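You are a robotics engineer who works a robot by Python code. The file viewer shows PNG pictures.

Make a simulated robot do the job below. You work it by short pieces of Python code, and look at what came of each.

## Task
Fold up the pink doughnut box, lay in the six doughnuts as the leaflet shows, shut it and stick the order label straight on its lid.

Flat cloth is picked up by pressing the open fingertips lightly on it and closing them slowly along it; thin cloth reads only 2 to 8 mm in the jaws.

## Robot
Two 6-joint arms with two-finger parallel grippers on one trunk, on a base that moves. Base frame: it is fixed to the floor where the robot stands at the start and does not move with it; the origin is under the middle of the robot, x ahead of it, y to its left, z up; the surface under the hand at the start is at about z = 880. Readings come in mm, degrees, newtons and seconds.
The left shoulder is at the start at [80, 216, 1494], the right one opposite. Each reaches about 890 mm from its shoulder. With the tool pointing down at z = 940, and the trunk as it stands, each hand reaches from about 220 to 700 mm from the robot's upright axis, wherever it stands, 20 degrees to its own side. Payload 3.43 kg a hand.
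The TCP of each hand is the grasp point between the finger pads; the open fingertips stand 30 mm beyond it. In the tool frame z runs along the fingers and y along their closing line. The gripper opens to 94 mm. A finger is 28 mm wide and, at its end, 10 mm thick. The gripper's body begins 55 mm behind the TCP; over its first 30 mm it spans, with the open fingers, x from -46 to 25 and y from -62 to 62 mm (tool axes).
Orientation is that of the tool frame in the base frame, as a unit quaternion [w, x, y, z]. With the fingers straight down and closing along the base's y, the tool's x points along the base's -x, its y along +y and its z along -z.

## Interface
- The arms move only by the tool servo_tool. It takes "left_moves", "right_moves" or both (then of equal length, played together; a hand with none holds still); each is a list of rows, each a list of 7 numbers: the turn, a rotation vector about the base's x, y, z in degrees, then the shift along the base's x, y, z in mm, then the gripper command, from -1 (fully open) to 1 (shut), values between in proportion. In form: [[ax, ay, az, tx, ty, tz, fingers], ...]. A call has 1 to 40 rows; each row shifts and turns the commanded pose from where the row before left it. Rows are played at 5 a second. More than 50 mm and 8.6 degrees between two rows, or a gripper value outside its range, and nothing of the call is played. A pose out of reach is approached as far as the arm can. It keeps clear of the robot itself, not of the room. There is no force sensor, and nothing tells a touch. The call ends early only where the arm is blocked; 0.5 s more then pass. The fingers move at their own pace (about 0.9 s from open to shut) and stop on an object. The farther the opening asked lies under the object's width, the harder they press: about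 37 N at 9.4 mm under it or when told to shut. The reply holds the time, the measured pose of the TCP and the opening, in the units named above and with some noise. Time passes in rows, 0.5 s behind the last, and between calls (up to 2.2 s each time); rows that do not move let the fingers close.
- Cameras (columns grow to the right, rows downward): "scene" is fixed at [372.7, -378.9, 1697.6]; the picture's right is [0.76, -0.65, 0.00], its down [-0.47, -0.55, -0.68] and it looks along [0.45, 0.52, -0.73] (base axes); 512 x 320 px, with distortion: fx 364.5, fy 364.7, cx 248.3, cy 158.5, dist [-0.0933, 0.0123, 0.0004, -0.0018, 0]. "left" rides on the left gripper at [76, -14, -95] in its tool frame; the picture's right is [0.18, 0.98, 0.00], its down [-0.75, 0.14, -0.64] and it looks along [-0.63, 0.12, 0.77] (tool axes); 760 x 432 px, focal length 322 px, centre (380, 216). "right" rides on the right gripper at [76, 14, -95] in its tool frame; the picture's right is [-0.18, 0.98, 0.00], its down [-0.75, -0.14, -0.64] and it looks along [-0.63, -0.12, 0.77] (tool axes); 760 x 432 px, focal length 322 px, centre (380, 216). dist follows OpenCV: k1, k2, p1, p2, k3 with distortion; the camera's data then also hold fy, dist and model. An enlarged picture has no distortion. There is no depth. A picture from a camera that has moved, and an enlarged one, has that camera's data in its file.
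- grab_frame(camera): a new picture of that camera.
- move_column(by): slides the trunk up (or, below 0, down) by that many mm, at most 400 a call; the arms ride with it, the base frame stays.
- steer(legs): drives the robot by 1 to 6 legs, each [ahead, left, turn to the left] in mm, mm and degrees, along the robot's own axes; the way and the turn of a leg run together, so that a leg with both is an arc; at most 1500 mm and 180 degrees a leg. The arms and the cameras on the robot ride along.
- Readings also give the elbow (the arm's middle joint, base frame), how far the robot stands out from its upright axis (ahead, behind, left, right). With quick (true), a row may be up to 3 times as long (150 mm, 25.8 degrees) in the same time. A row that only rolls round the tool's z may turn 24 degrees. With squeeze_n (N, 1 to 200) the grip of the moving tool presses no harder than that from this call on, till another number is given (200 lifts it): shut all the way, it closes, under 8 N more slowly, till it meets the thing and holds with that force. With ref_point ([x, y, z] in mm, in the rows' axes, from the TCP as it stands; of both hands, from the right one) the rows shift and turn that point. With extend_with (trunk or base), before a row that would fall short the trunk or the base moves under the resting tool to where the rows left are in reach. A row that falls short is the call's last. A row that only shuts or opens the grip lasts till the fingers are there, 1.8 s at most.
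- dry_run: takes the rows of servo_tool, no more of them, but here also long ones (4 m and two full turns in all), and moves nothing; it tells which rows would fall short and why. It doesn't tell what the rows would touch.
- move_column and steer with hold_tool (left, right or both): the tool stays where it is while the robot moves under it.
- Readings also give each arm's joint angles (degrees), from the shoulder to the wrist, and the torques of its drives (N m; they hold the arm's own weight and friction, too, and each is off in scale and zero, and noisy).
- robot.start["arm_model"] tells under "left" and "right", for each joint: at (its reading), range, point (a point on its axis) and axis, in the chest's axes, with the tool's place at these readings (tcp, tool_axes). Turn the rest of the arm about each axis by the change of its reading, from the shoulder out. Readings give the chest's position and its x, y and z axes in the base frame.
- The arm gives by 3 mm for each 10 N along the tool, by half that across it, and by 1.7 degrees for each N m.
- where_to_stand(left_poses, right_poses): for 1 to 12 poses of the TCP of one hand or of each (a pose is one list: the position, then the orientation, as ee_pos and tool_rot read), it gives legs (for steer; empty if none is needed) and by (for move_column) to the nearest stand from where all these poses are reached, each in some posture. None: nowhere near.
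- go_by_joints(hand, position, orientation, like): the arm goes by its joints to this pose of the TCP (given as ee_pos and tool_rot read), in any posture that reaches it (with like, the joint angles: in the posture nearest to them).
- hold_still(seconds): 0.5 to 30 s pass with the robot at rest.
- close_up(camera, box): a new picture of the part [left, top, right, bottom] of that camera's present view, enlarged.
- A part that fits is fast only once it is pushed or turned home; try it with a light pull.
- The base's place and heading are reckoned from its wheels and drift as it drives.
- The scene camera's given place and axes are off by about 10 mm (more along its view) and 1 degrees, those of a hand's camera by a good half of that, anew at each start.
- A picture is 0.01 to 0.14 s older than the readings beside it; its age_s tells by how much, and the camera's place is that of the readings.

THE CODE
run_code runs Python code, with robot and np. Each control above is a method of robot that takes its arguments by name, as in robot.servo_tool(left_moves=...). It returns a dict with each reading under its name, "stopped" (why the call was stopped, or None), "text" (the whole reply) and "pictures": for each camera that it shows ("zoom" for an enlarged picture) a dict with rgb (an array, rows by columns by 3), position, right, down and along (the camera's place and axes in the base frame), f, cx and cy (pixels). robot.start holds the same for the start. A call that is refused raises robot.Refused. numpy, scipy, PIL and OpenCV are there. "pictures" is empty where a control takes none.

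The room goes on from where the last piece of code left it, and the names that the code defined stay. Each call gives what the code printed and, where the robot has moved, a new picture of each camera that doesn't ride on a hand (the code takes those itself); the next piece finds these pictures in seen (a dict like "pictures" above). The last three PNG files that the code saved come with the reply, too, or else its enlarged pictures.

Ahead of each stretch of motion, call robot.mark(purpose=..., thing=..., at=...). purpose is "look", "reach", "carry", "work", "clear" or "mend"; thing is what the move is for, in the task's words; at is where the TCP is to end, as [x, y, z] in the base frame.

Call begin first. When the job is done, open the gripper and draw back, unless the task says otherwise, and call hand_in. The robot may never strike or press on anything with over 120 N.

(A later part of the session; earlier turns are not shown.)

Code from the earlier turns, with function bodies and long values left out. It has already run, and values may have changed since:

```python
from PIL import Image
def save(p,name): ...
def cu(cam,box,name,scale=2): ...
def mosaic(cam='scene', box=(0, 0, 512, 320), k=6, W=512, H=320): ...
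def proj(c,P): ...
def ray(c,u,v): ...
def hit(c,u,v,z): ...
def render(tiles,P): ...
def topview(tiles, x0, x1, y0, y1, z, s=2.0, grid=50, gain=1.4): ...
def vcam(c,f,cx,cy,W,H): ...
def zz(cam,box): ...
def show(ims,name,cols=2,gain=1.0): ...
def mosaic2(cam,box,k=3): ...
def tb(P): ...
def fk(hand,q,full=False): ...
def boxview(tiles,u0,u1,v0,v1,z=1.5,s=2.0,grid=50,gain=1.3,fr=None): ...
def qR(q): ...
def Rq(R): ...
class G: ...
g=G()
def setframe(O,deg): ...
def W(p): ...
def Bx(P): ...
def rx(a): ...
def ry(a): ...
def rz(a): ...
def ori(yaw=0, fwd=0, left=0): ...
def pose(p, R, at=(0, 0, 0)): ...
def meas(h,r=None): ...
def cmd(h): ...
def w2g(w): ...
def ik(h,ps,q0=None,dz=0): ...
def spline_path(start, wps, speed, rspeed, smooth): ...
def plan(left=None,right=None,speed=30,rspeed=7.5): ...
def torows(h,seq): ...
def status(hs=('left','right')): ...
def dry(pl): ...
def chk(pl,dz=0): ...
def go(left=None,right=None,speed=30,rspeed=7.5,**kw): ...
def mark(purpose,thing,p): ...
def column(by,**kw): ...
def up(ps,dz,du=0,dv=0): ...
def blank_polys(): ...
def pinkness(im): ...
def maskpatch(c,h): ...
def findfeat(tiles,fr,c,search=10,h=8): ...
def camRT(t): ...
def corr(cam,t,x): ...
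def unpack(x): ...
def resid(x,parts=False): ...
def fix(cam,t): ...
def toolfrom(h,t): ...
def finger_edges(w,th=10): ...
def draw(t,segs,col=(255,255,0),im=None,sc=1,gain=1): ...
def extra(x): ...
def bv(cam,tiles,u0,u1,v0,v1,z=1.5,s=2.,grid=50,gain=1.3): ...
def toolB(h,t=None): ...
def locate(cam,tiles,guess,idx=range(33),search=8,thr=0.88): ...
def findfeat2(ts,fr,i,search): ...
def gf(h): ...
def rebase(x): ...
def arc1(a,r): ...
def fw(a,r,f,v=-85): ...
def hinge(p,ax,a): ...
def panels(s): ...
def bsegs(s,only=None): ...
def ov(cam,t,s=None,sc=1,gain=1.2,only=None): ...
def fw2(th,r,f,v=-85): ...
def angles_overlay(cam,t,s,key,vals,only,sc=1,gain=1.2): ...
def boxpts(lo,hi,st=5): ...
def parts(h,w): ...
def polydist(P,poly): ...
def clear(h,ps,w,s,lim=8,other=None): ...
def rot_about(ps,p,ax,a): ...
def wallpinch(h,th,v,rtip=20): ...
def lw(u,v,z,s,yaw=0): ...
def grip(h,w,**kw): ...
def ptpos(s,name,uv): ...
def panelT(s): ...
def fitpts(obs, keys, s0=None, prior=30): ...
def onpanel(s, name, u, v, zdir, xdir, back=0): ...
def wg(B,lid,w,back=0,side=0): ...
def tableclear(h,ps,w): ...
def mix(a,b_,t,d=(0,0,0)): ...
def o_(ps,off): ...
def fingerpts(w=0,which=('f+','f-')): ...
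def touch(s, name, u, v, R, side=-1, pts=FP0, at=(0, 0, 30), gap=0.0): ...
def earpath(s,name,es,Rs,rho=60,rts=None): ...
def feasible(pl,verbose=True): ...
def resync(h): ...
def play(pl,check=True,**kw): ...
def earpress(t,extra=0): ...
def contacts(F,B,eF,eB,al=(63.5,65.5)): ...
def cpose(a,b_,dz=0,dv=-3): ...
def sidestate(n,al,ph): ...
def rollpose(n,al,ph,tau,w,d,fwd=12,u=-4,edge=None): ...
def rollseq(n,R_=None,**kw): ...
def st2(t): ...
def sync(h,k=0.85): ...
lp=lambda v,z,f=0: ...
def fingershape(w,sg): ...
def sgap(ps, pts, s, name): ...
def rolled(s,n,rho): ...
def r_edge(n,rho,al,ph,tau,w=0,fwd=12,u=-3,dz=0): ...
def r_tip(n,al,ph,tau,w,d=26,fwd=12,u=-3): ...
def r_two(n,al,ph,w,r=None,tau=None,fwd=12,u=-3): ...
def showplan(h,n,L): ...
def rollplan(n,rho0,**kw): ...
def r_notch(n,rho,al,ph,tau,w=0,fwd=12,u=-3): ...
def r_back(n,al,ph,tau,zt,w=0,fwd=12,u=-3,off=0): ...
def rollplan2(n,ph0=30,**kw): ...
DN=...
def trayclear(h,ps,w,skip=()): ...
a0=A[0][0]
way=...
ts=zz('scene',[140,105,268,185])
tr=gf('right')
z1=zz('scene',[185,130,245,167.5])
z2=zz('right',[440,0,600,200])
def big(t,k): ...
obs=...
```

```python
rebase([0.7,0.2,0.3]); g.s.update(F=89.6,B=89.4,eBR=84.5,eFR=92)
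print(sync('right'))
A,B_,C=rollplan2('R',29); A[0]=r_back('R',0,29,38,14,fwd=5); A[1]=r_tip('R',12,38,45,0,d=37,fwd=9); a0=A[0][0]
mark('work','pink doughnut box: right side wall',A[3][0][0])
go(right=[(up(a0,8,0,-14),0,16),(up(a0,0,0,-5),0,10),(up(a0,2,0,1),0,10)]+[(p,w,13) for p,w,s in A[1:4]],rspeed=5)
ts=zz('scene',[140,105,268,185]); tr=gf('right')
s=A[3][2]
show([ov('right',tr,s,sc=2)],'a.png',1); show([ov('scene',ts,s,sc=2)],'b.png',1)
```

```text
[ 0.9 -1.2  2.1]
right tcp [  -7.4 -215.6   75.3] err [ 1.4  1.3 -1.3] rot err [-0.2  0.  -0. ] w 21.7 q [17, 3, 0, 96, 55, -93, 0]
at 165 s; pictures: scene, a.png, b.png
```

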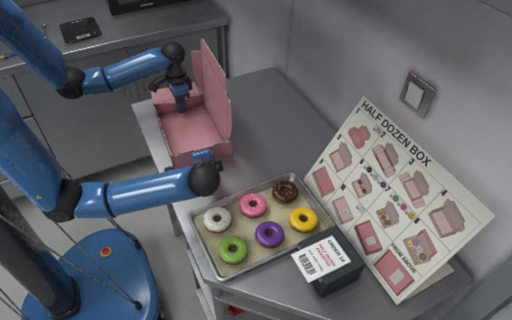

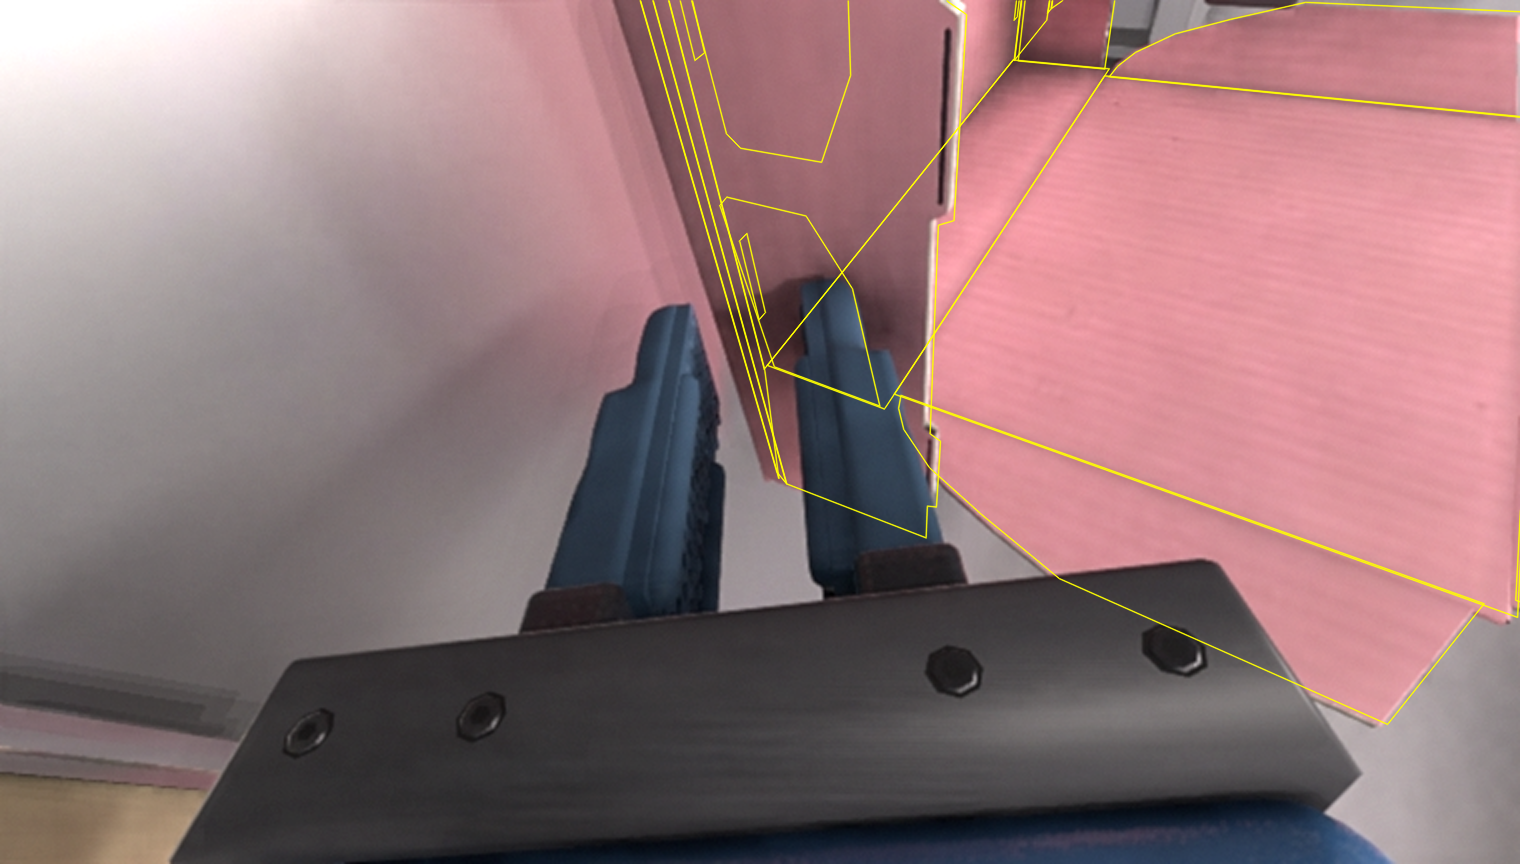

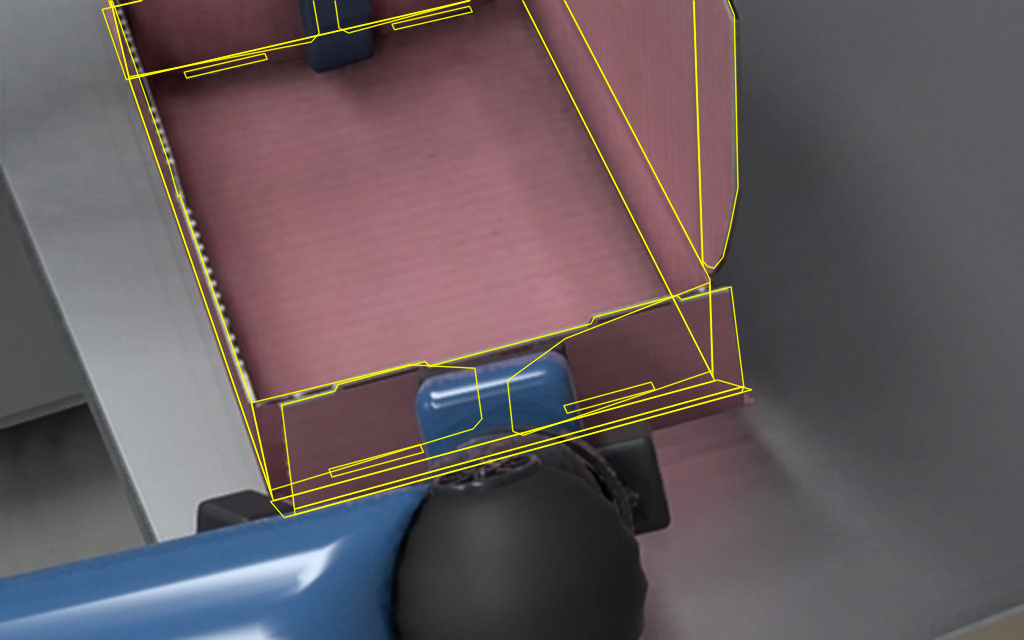

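```python
mark('work','pink doughnut box: right side wall',B_[-1][0][0])
go(right=[(p,w,13) for p,w,s in A[4:]+B_],rspeed=7)
ts=zz('scene',[140,105,268,185]); tr=gf('right')
s=B_[-1][2]
show([ov('right',tr,s,sc=2)],'a.png',1); show([ov('scene',ts,s,sc=2)],'b.png',1)
```

```text
right tcp [  -9.7 -127.5   81.8] err [-0.5  1.4  1.4] rot err [-0.4 -0.1  0.1] w 40.4 q [-12, 6, 0, 107, 13, -95, 22]
at 168 s; pictures: scene, a.png, b.png
```

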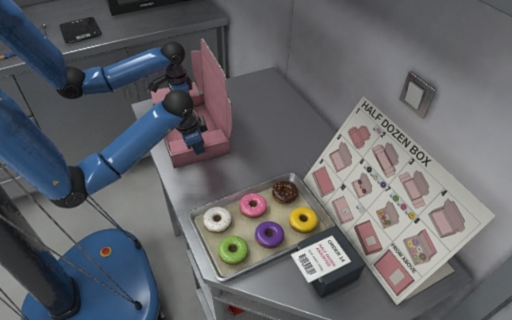

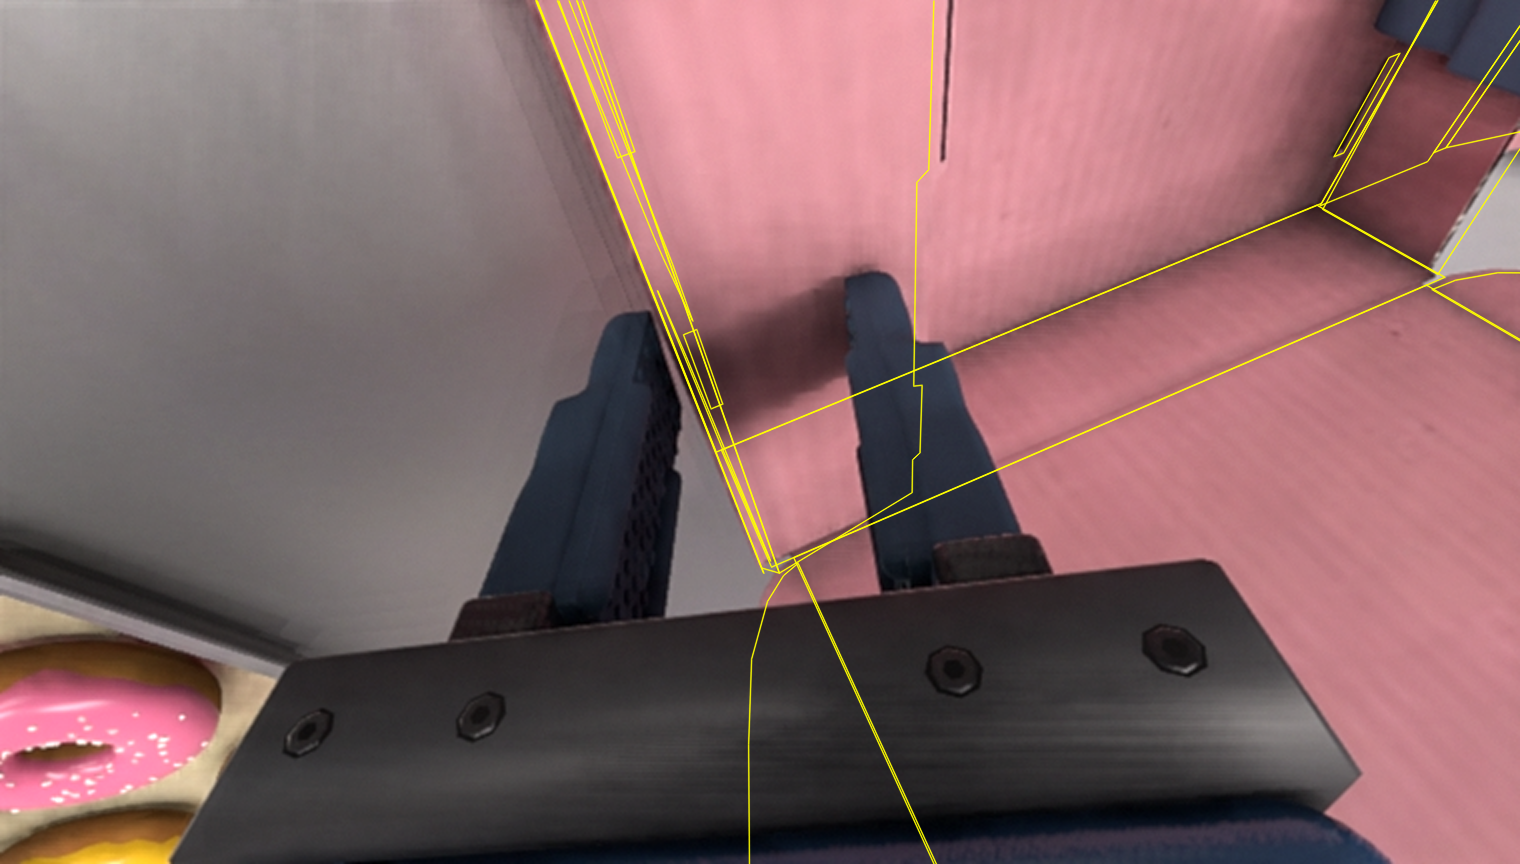

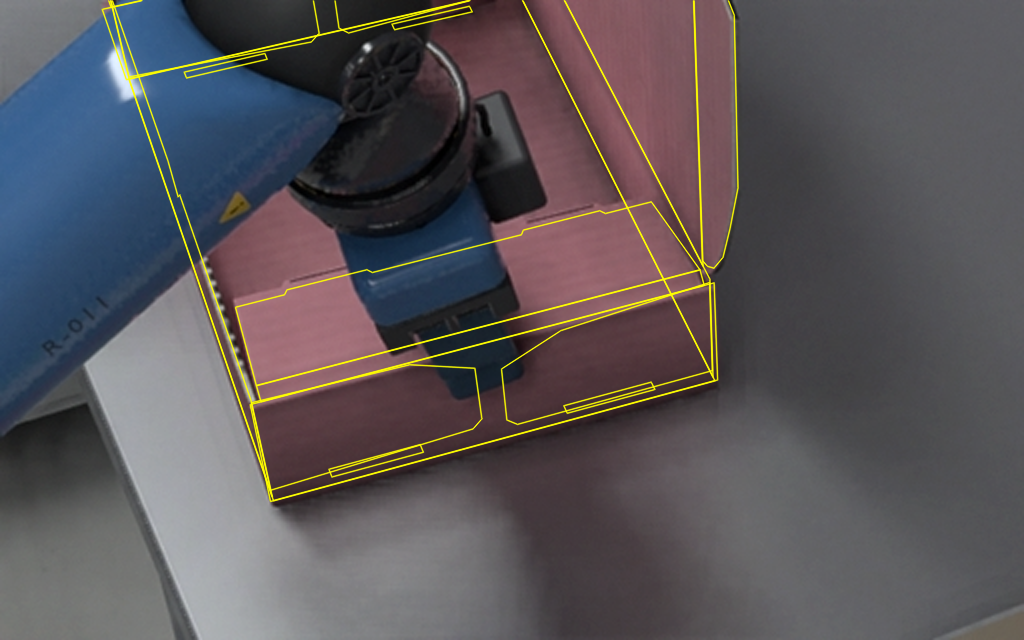

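```python
print(sync('right',0.6))
mark('work','pink doughnut box: right inner wall',C[-1][0][0])
go(right=[(p,w,12) for p,w,s in C],rspeed=7)
ts=zz('scene',[140,105,268,185]); tr=gf('right')
s=C[-1][2]
show([ov('right',tr,s,sc=2)],'a.png',1); show([ov('scene',ts,s,sc=2)],'b.png',1)
```

```text
[-0.5  0.8  0.5]
right tcp [  -7.3 -123.    60.9] err [ 2.   1.3 14. ] rot err [-0.  -0.2 -0.1] w 30.4 q [-21, 9, 0, 100, -6, -98, 25]
at 169 s; pictures: scene, a.png, b.png
```

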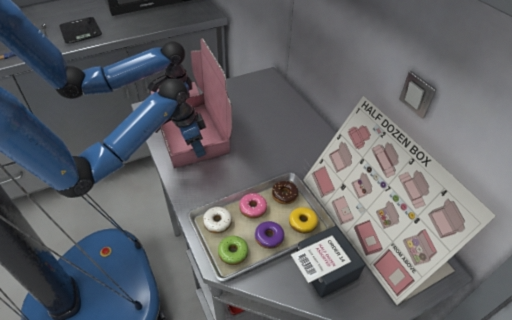

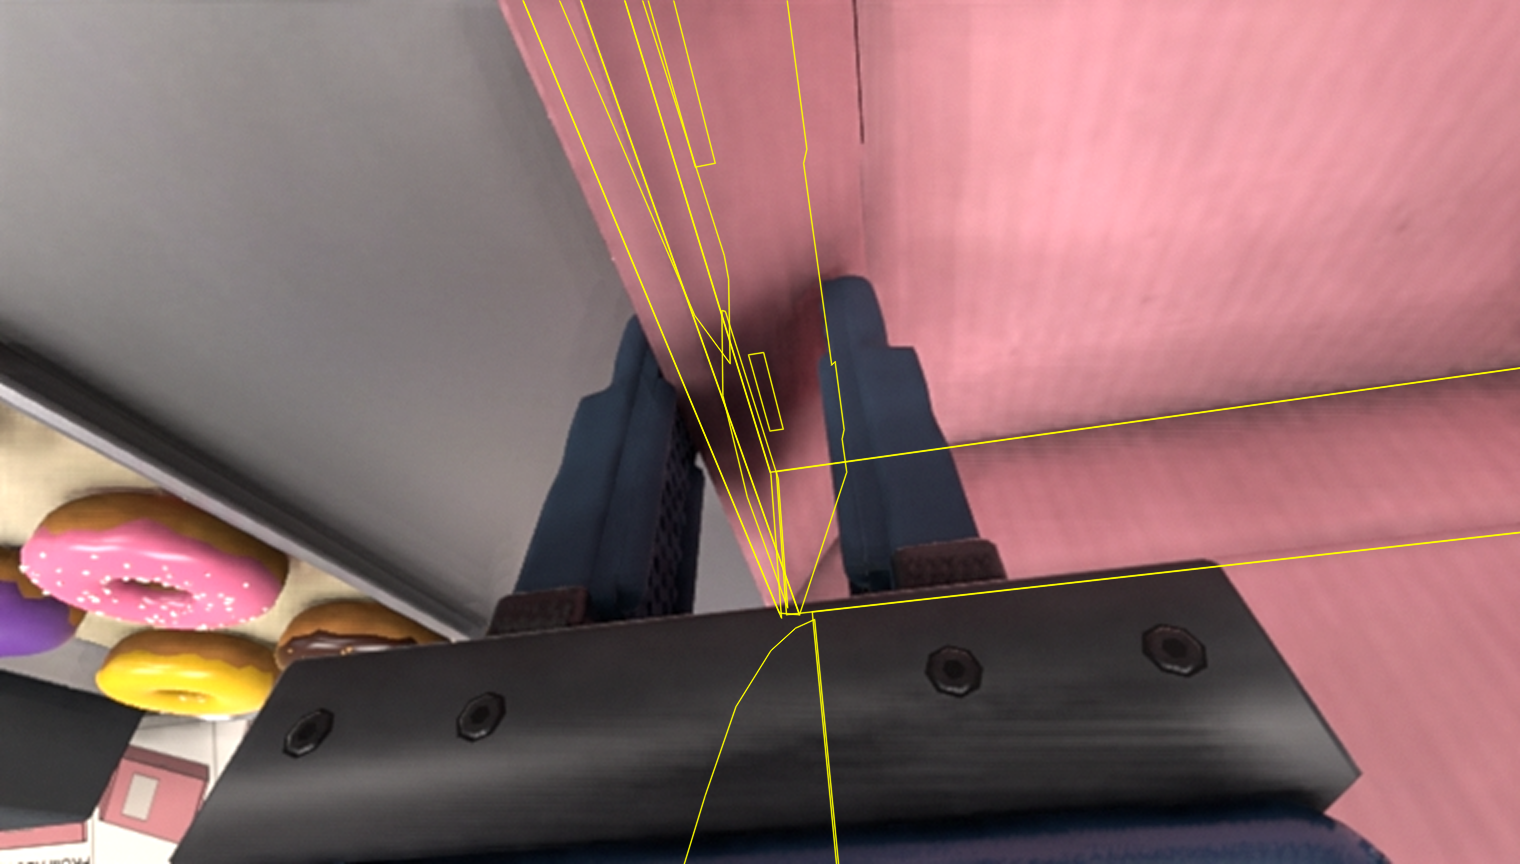

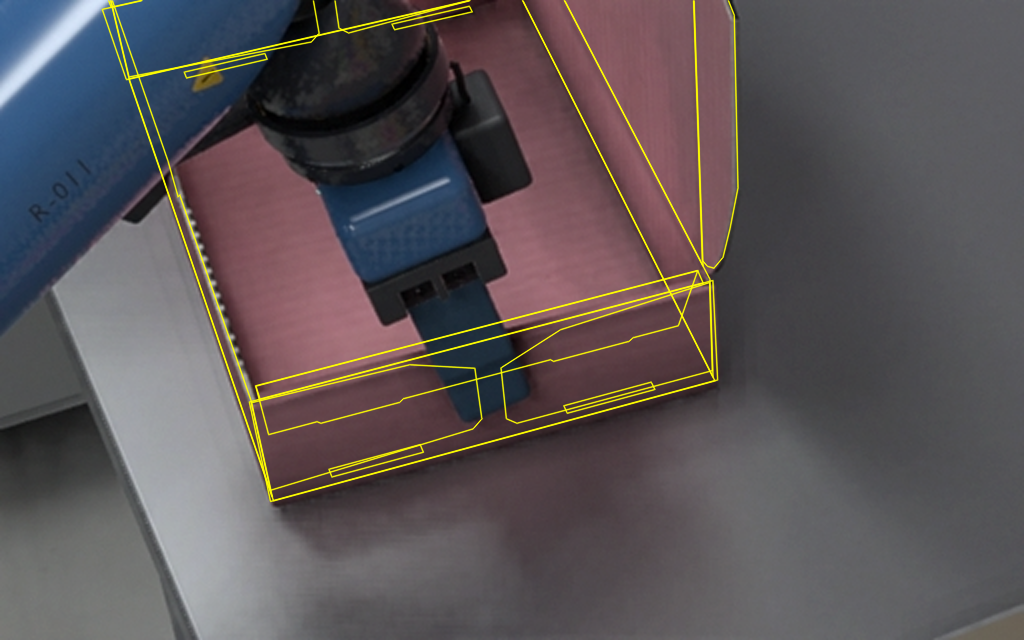

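```python
z2=zz('right',[240,110,520,310]); z1=zz('scene',[185,130,235,165])
show([big(z2,2)],'a.png',1,1.6); show([big(z1,3)],'b.png',1,1.8)
```

```text
at 169 s; pictures: a.png, b.png
```

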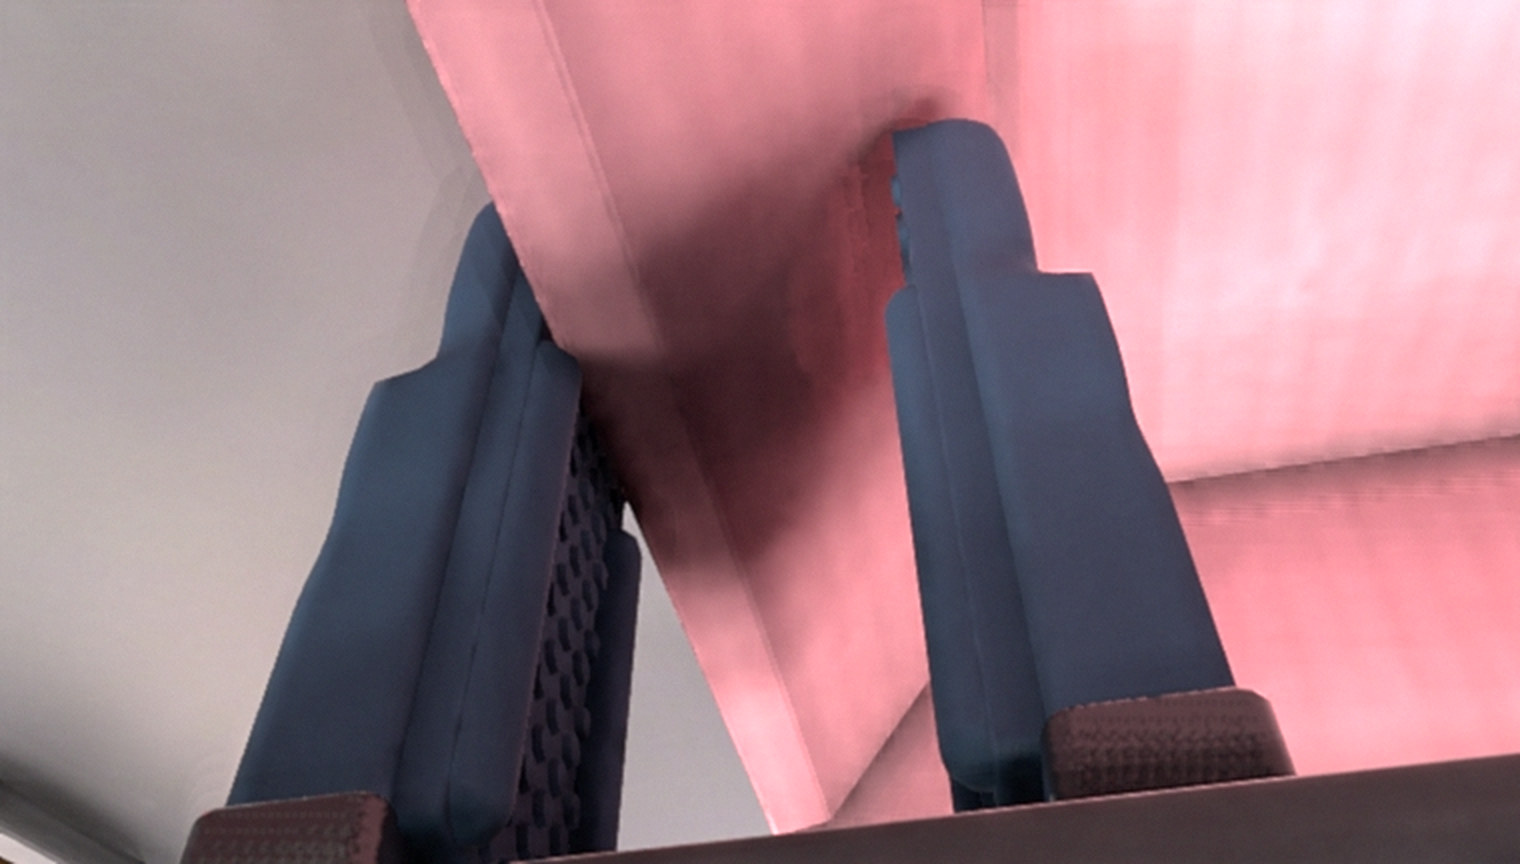

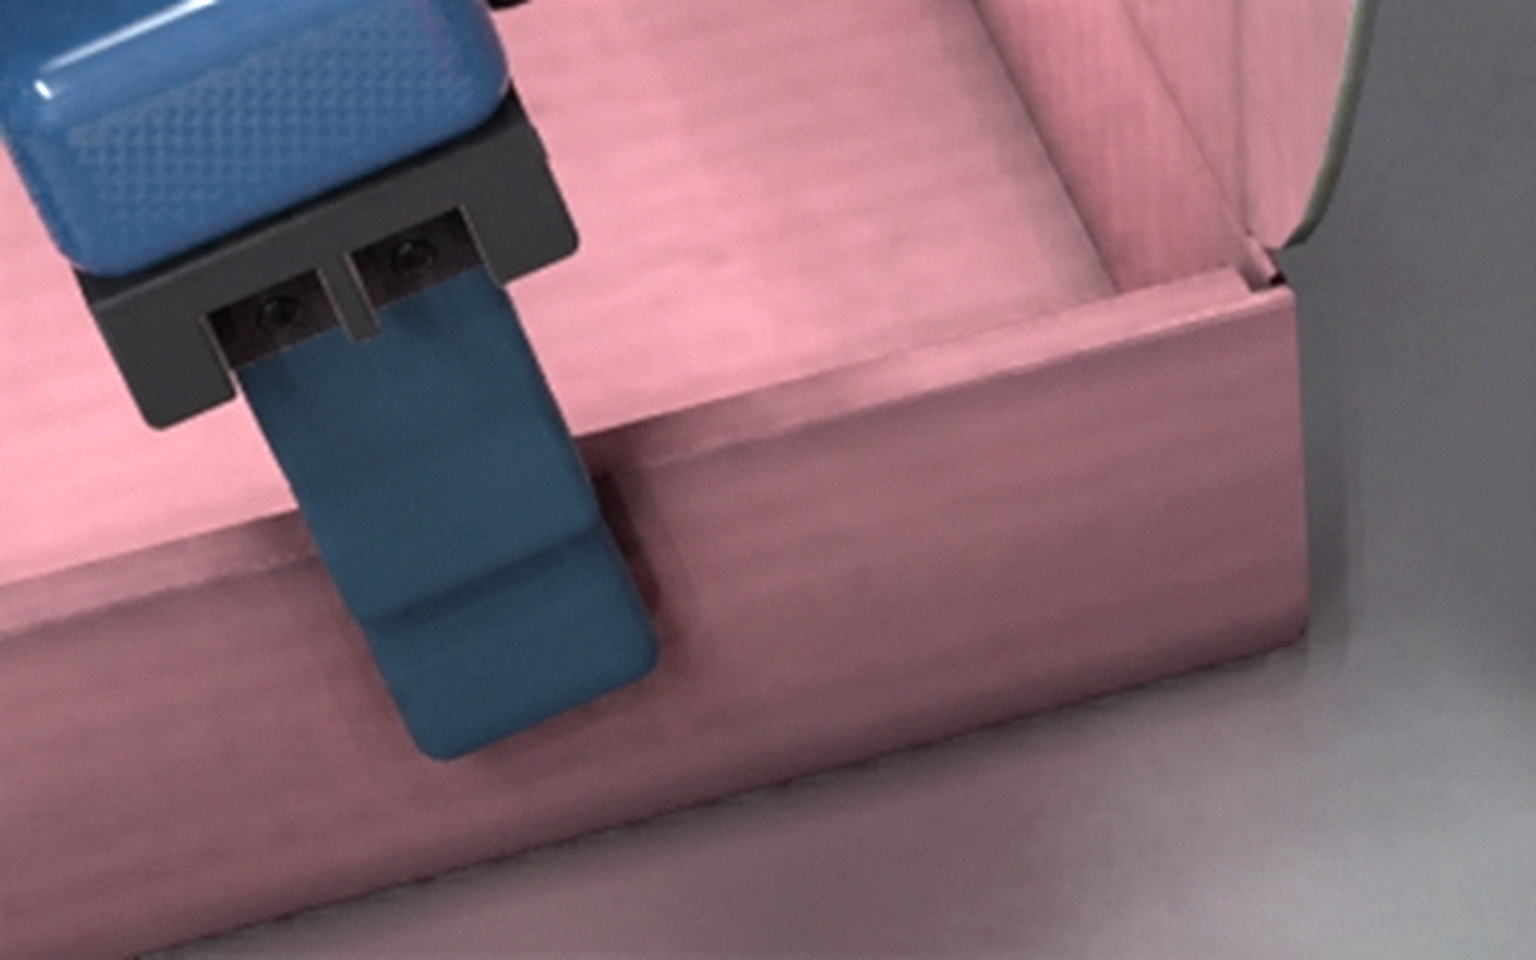

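```python
def r_o(n,Vo,zo,tau,w,fwd=10,u=-3):
    sv=1 if n=='L' else -1
    return pose([u,sv*Vo,zo],ori(0,fwd,-sv*tau),(0,sv*w/2,30)),w
D=[r_o('R',138.3,34,3,30),r_o('R',137.3,33,11,30),r_o('R',137.3,24,11,28),r_o('R',137.5,17,9,26),r_o('R',140.5,18,1,24),r_o('R',143.5,19,-6,21)]
for ps,w in D: print(w,'P',(ps[0]+ps[1]@[0,w/2,30]).round(1),'tcp',ps[0].round(1))
pl={'right':D[:1]+D[1:2]*1+D[2:]}; feasible(pl)
mark('work','pink doughnut box: right inner wall',D[-1][0][0])
play({'right':D[:2]}); status(['right'])
play({'right':D[2:4]}); status(['right'])
tr=gf('right'); z2=zz('right',[240,110,520,310])
s=sidestate('R',90,152)
show([ov('right',tr,s,sc=2)],'a.png',1); show([big(z2,2)],'b.png',1,1.3)
```

```text
30 P [  -3.  -108.3   35.6] tcp [  -8.2 -124.9   64.3]
30 P [  -3.  -107.9   38.7] tcp [  -8.2 -128.2   64.9]
28 P [  -3.  -109.8   29.3] tcp [  -8.2 -129.2   55.7]
26 P [  -3.  -111.8   21.1] tcp [  -8.2 -129.3   48.2]
24 P [  -3.  -116.5   18.4] tcp [  -8.2 -129.    47.7]
21 P [  -3.  -122.6   16.8] tcp [  -8.2 -130.    47.3]
right 6 rows; ik err 0.0 margin 15 min [ -22    7    0   95  -10 -100   22] max [-14  11   0 102   7 -95  24]
right tcp [  -7.5 -129.    62.8] err [ 0.7 -0.8 -2.1] rot err [-0.   0.3 -0. ] w 30.9 q [-15, 8, 0, 102, 7, -97, 22]
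right tcp [  -6.5 -128.7   51.8] err [1.7 0.6 3.5] rot err [-0.2 -0.1  0. ] w 26.8 q [-16, 8, 0, 100, 5, -95, 22]
at 171 s; pictures: scene, a.png, b.png
```

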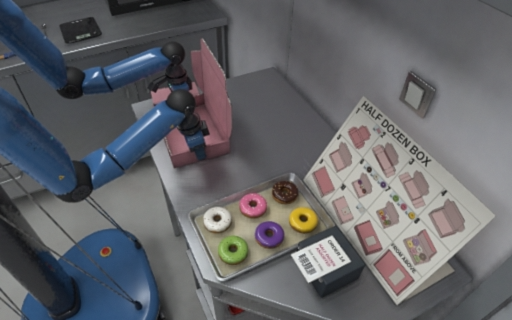

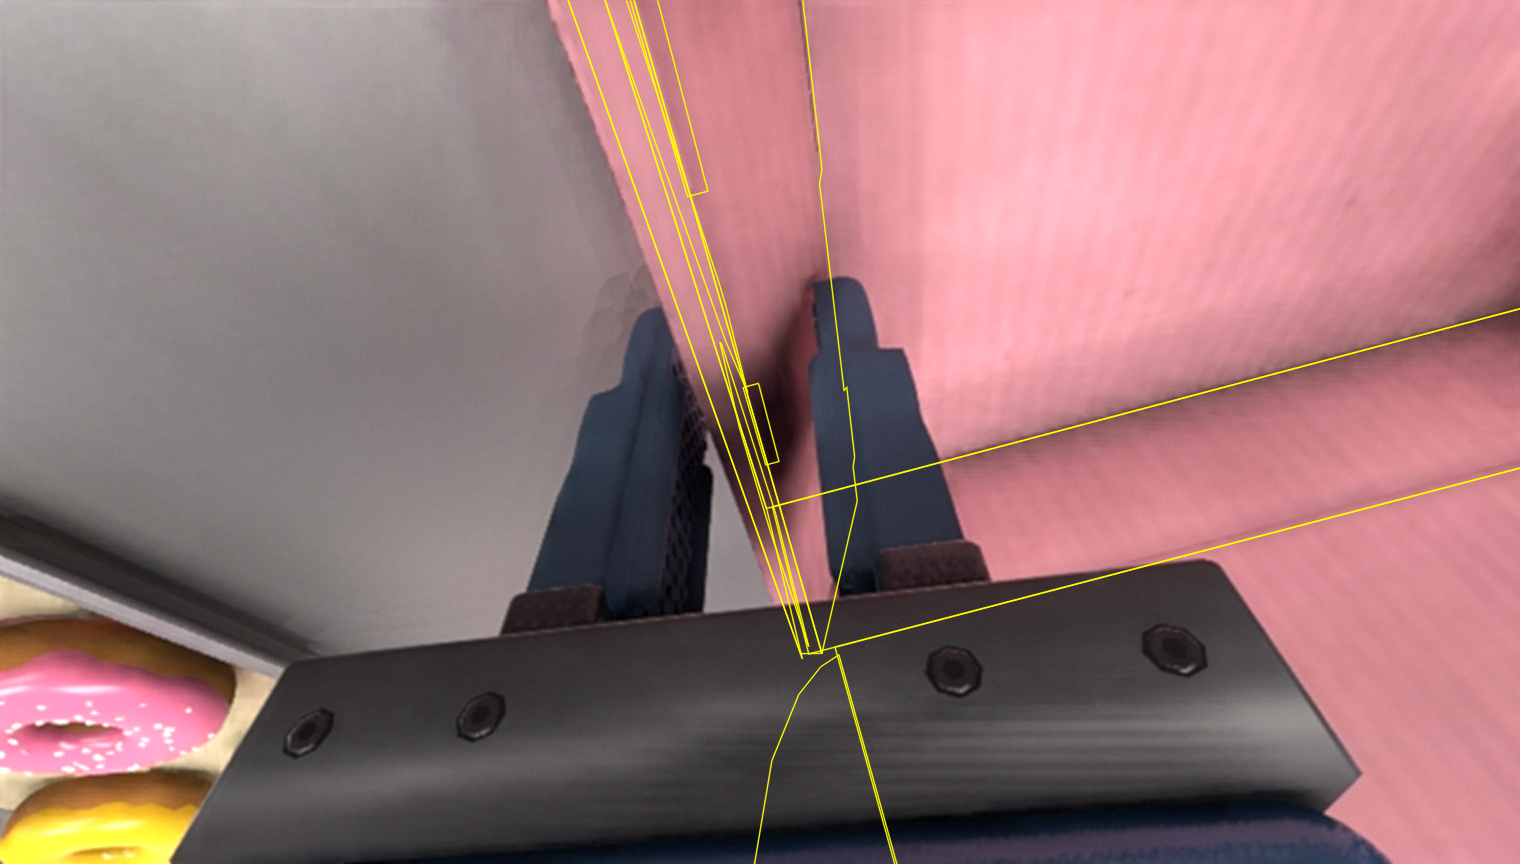

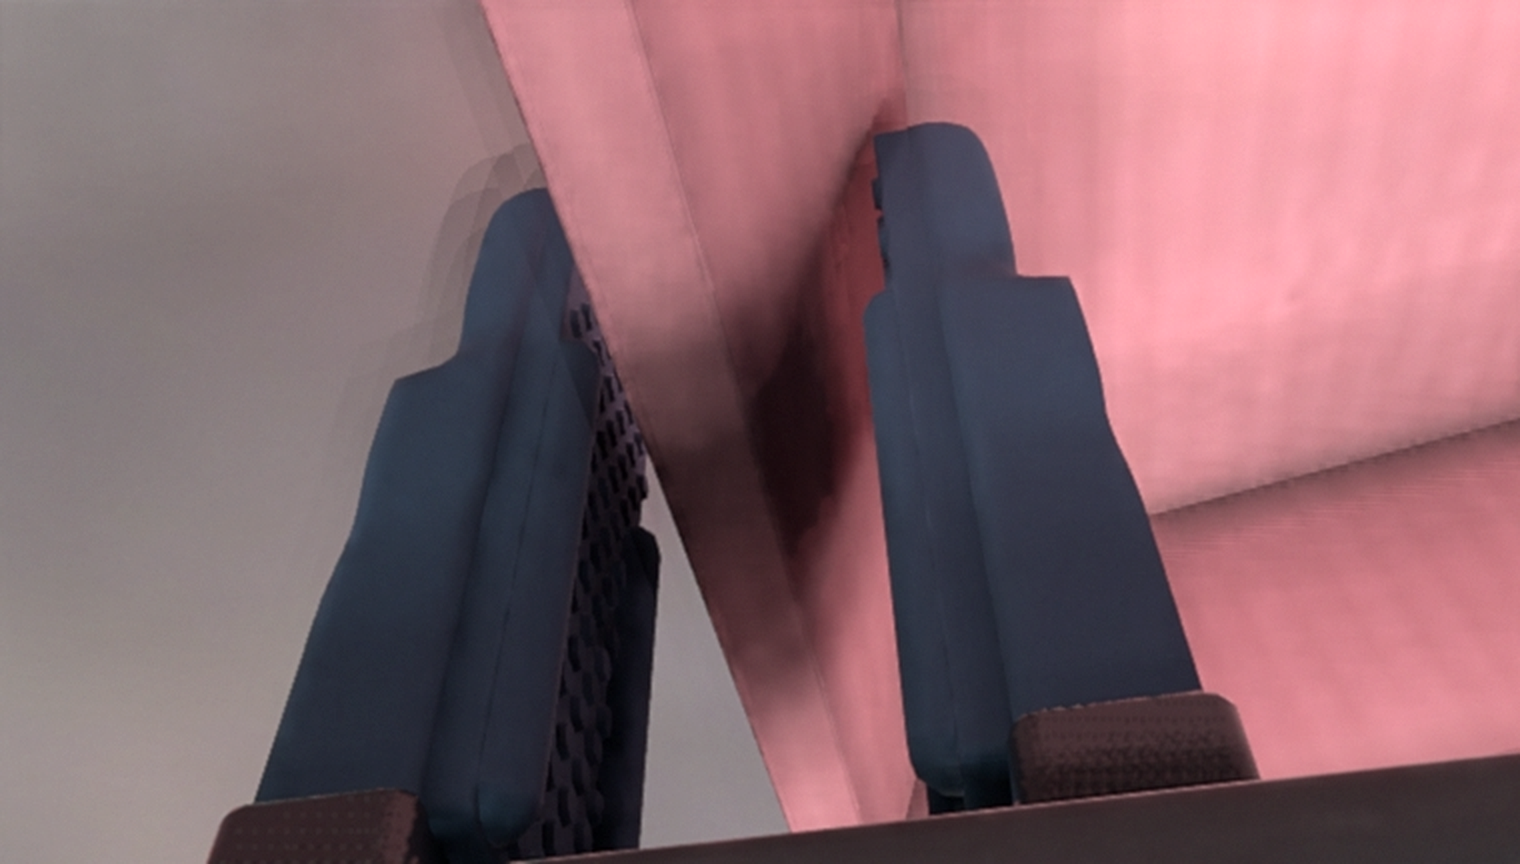

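```python
E=[r_o('R',140.5,19,2,23),r_o('R',143.5,20,-5,20),r_o('R',143.5,20,-6,15),r_o('R',141.5,20,-6,10),r_o('R',141.5,20,-6,10)]
for ps,w in E: print(w,'P',(ps[0]+ps[1]@[0,w/2,30]).round(1),'tcp',ps[0].round(1))
play({'right':E}); status()
tr=gf('right'); z2=zz('right',[240,0,520,200]); ts=zz('scene',[140,105,268,185])
s=sidestate('R',90,180)
show([ov('right',tr,s,sc=2)],'a.png',1); show([big(z2,2)],'b.png',1,1.3); show([ov('scene',ts,s,sc=2)],'c.png',1)
```

```text
23 P [  -3.  -117.5   19.8] tcp [  -8.2 -130.    48.9]
20 P [  -3.  -123.6   18.3] tcp [  -8.2 -131.    48.6]
15 P [  -3.  -128.6   18.4] tcp [  -8.2 -133.    48.6]
10 P [  -3.  -131.6   19. ] tcp [  -8.2 -133.4   48.9]
10 P [  -3.  -131.6   19. ] tcp [  -8.2 -133.4   48.9]
left tcp [  0.1 123.4  33.8] err [-0.2 -1.7 11. ] rot err [-0.7 -0.4 -0.1] w 6.5 q [-7, 16, 0, 86, -2, -102, 6]
right tcp [  -5.5 -129.7   53.1] err [2.7 3.7 4.2] rot err [ 2.6  0.1 -0.6] w 17.9 q [-21, 11, 0, 97, -8, -100, 24]
at 172 s; pictures: scene, a.png, b.png, c.png
```

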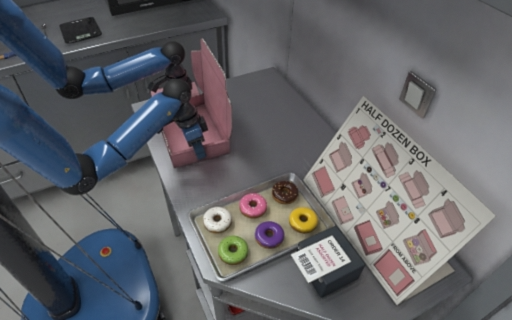

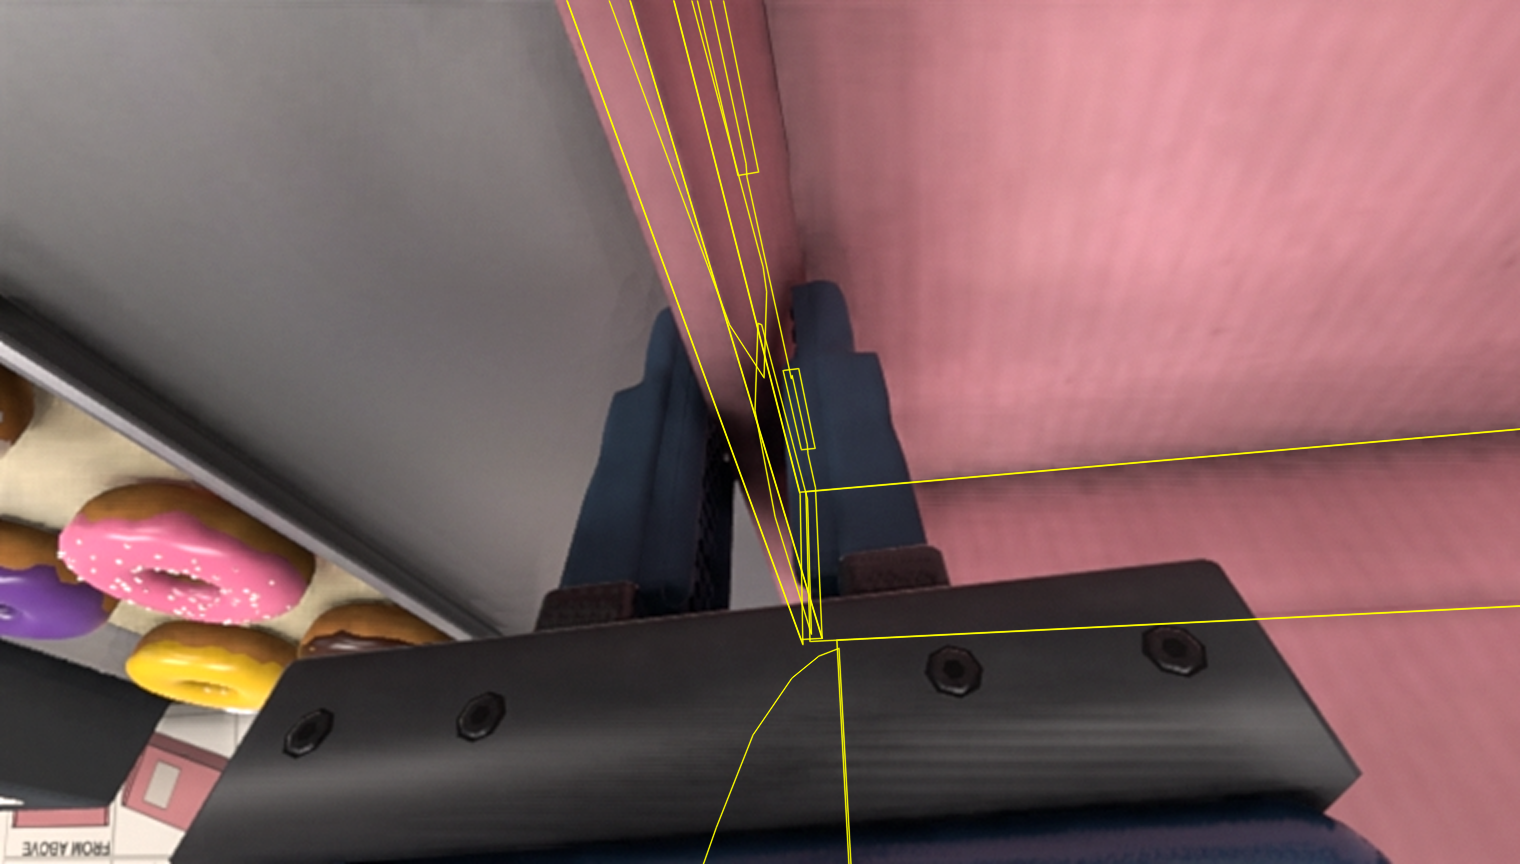

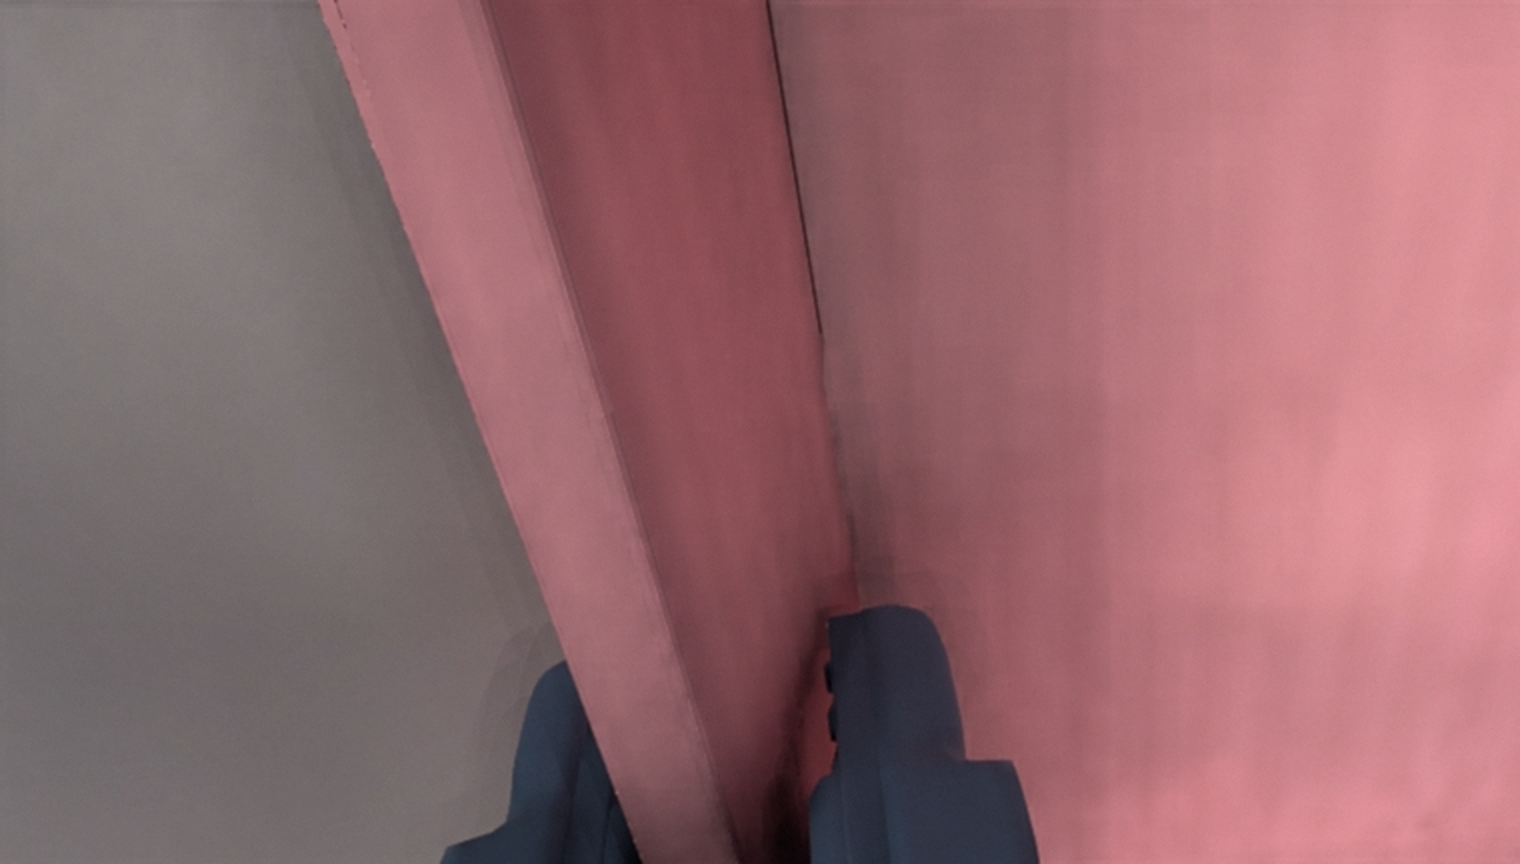

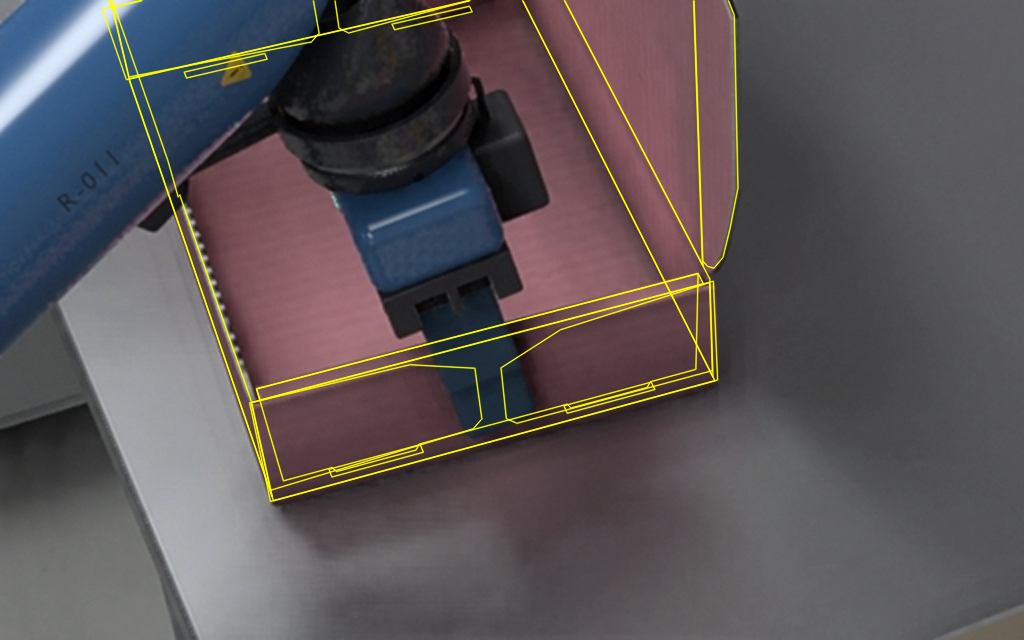

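```python
def r_c(n,tau,w,zi,wc=None,Vp=139.7,fwd=6,u=-3):
    # outer pad plane passes V=Vp at the wall's top; inner fingertip at height zi; wc: width at which the fingers touch
    sv=1 if n=='L' else -1; wc=wc or w; t=np.radians(-tau)
    Vi=Vp+(54-zi)*np.tan(t)-wc/np.cos(t)
    return pose([u,sv*Vi,zi],ori(0,fwd,-sv*tau),(0,-sv*wc/2,30)),w
G=[r_c('R',-7,26,21,fwd=9),r_c('R',-8,30,17,fwd=7),r_c('R',-9,30,10),r_c('R',-9,30,10),r_c('R',-9,26,12),r_c('R',-8,21,13.5),r_c('R',-7,16,14.5),r_c('R',-8,9,14.5,wc=15.5),r_c('R',-8,9,14.5,wc=15.5)]
for ps,w in G: print(w,'P',(ps[0]+ps[1]@[0,w/2,30]).round(1),'tcp',ps[0].round(1))
feasible({'right':G})
mark('work','pink doughnut box: right inner wall',G[-1][0][0])
play({'right':G}); status()
tr=gf('right'); z2=zz('right',[240,0,520,200])
s=sidestate('R',90,180)
show([ov('right',tr,s,sc=2)],'a.png',1); show([big(z2,2)],'b.png',1,1.3)
```

```text
26 P [  -3.  -117.6   21. ] tcp [  -7.7 -126.8   52. ]
30 P [  -3.  -114.6   17. ] tcp [  -6.7 -125.3   48.6]
30 P [  -3.  -116.3   10. ] tcp [  -6.1 -126.4   41.8]
30 P [  -3.  -116.3   10. ] tcp [  -6.1 -126.4   41.8]
26 P [  -3. -120.   12.] tcp [  -6.1 -128.2   43.5]
21 P [  -3.  -124.2   13.5] tcp [  -6.1 -130.4   44.5]
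16 P [  -3.  -128.4   14.5] tcp [  -6.1 -132.7   45.1]
9 P [  -3.  -132.8   15. ] tcp [  -6.1 -133.1   45.1]
9 P [  -3.  -132.8   15. ] tcp [  -6.1 -133.1   45.1]
right 9 rows; ik err 0.0 margin 12 min [ -23   12    0   90  -11 -103   24] max [ -21   14    0   95   -9 -102   25]
left tcp [  0.1 123.7  33.8] err [-0.2 -1.4 11. ] rot err [-0.6 -0.4 -0.2] w 6.5 q [-7, 16, 0, 86, -2, -102, 6]
right tcp [  -4.9 -132.7   45. ] err [ 1.3  0.4 -0.2] rot err [ 1.2  0.1 -0.1] w 14.9 q [-21, 13, 0, 92, -9, -103, 24]
at 174 s; pictures: scene, a.png, b.png
```

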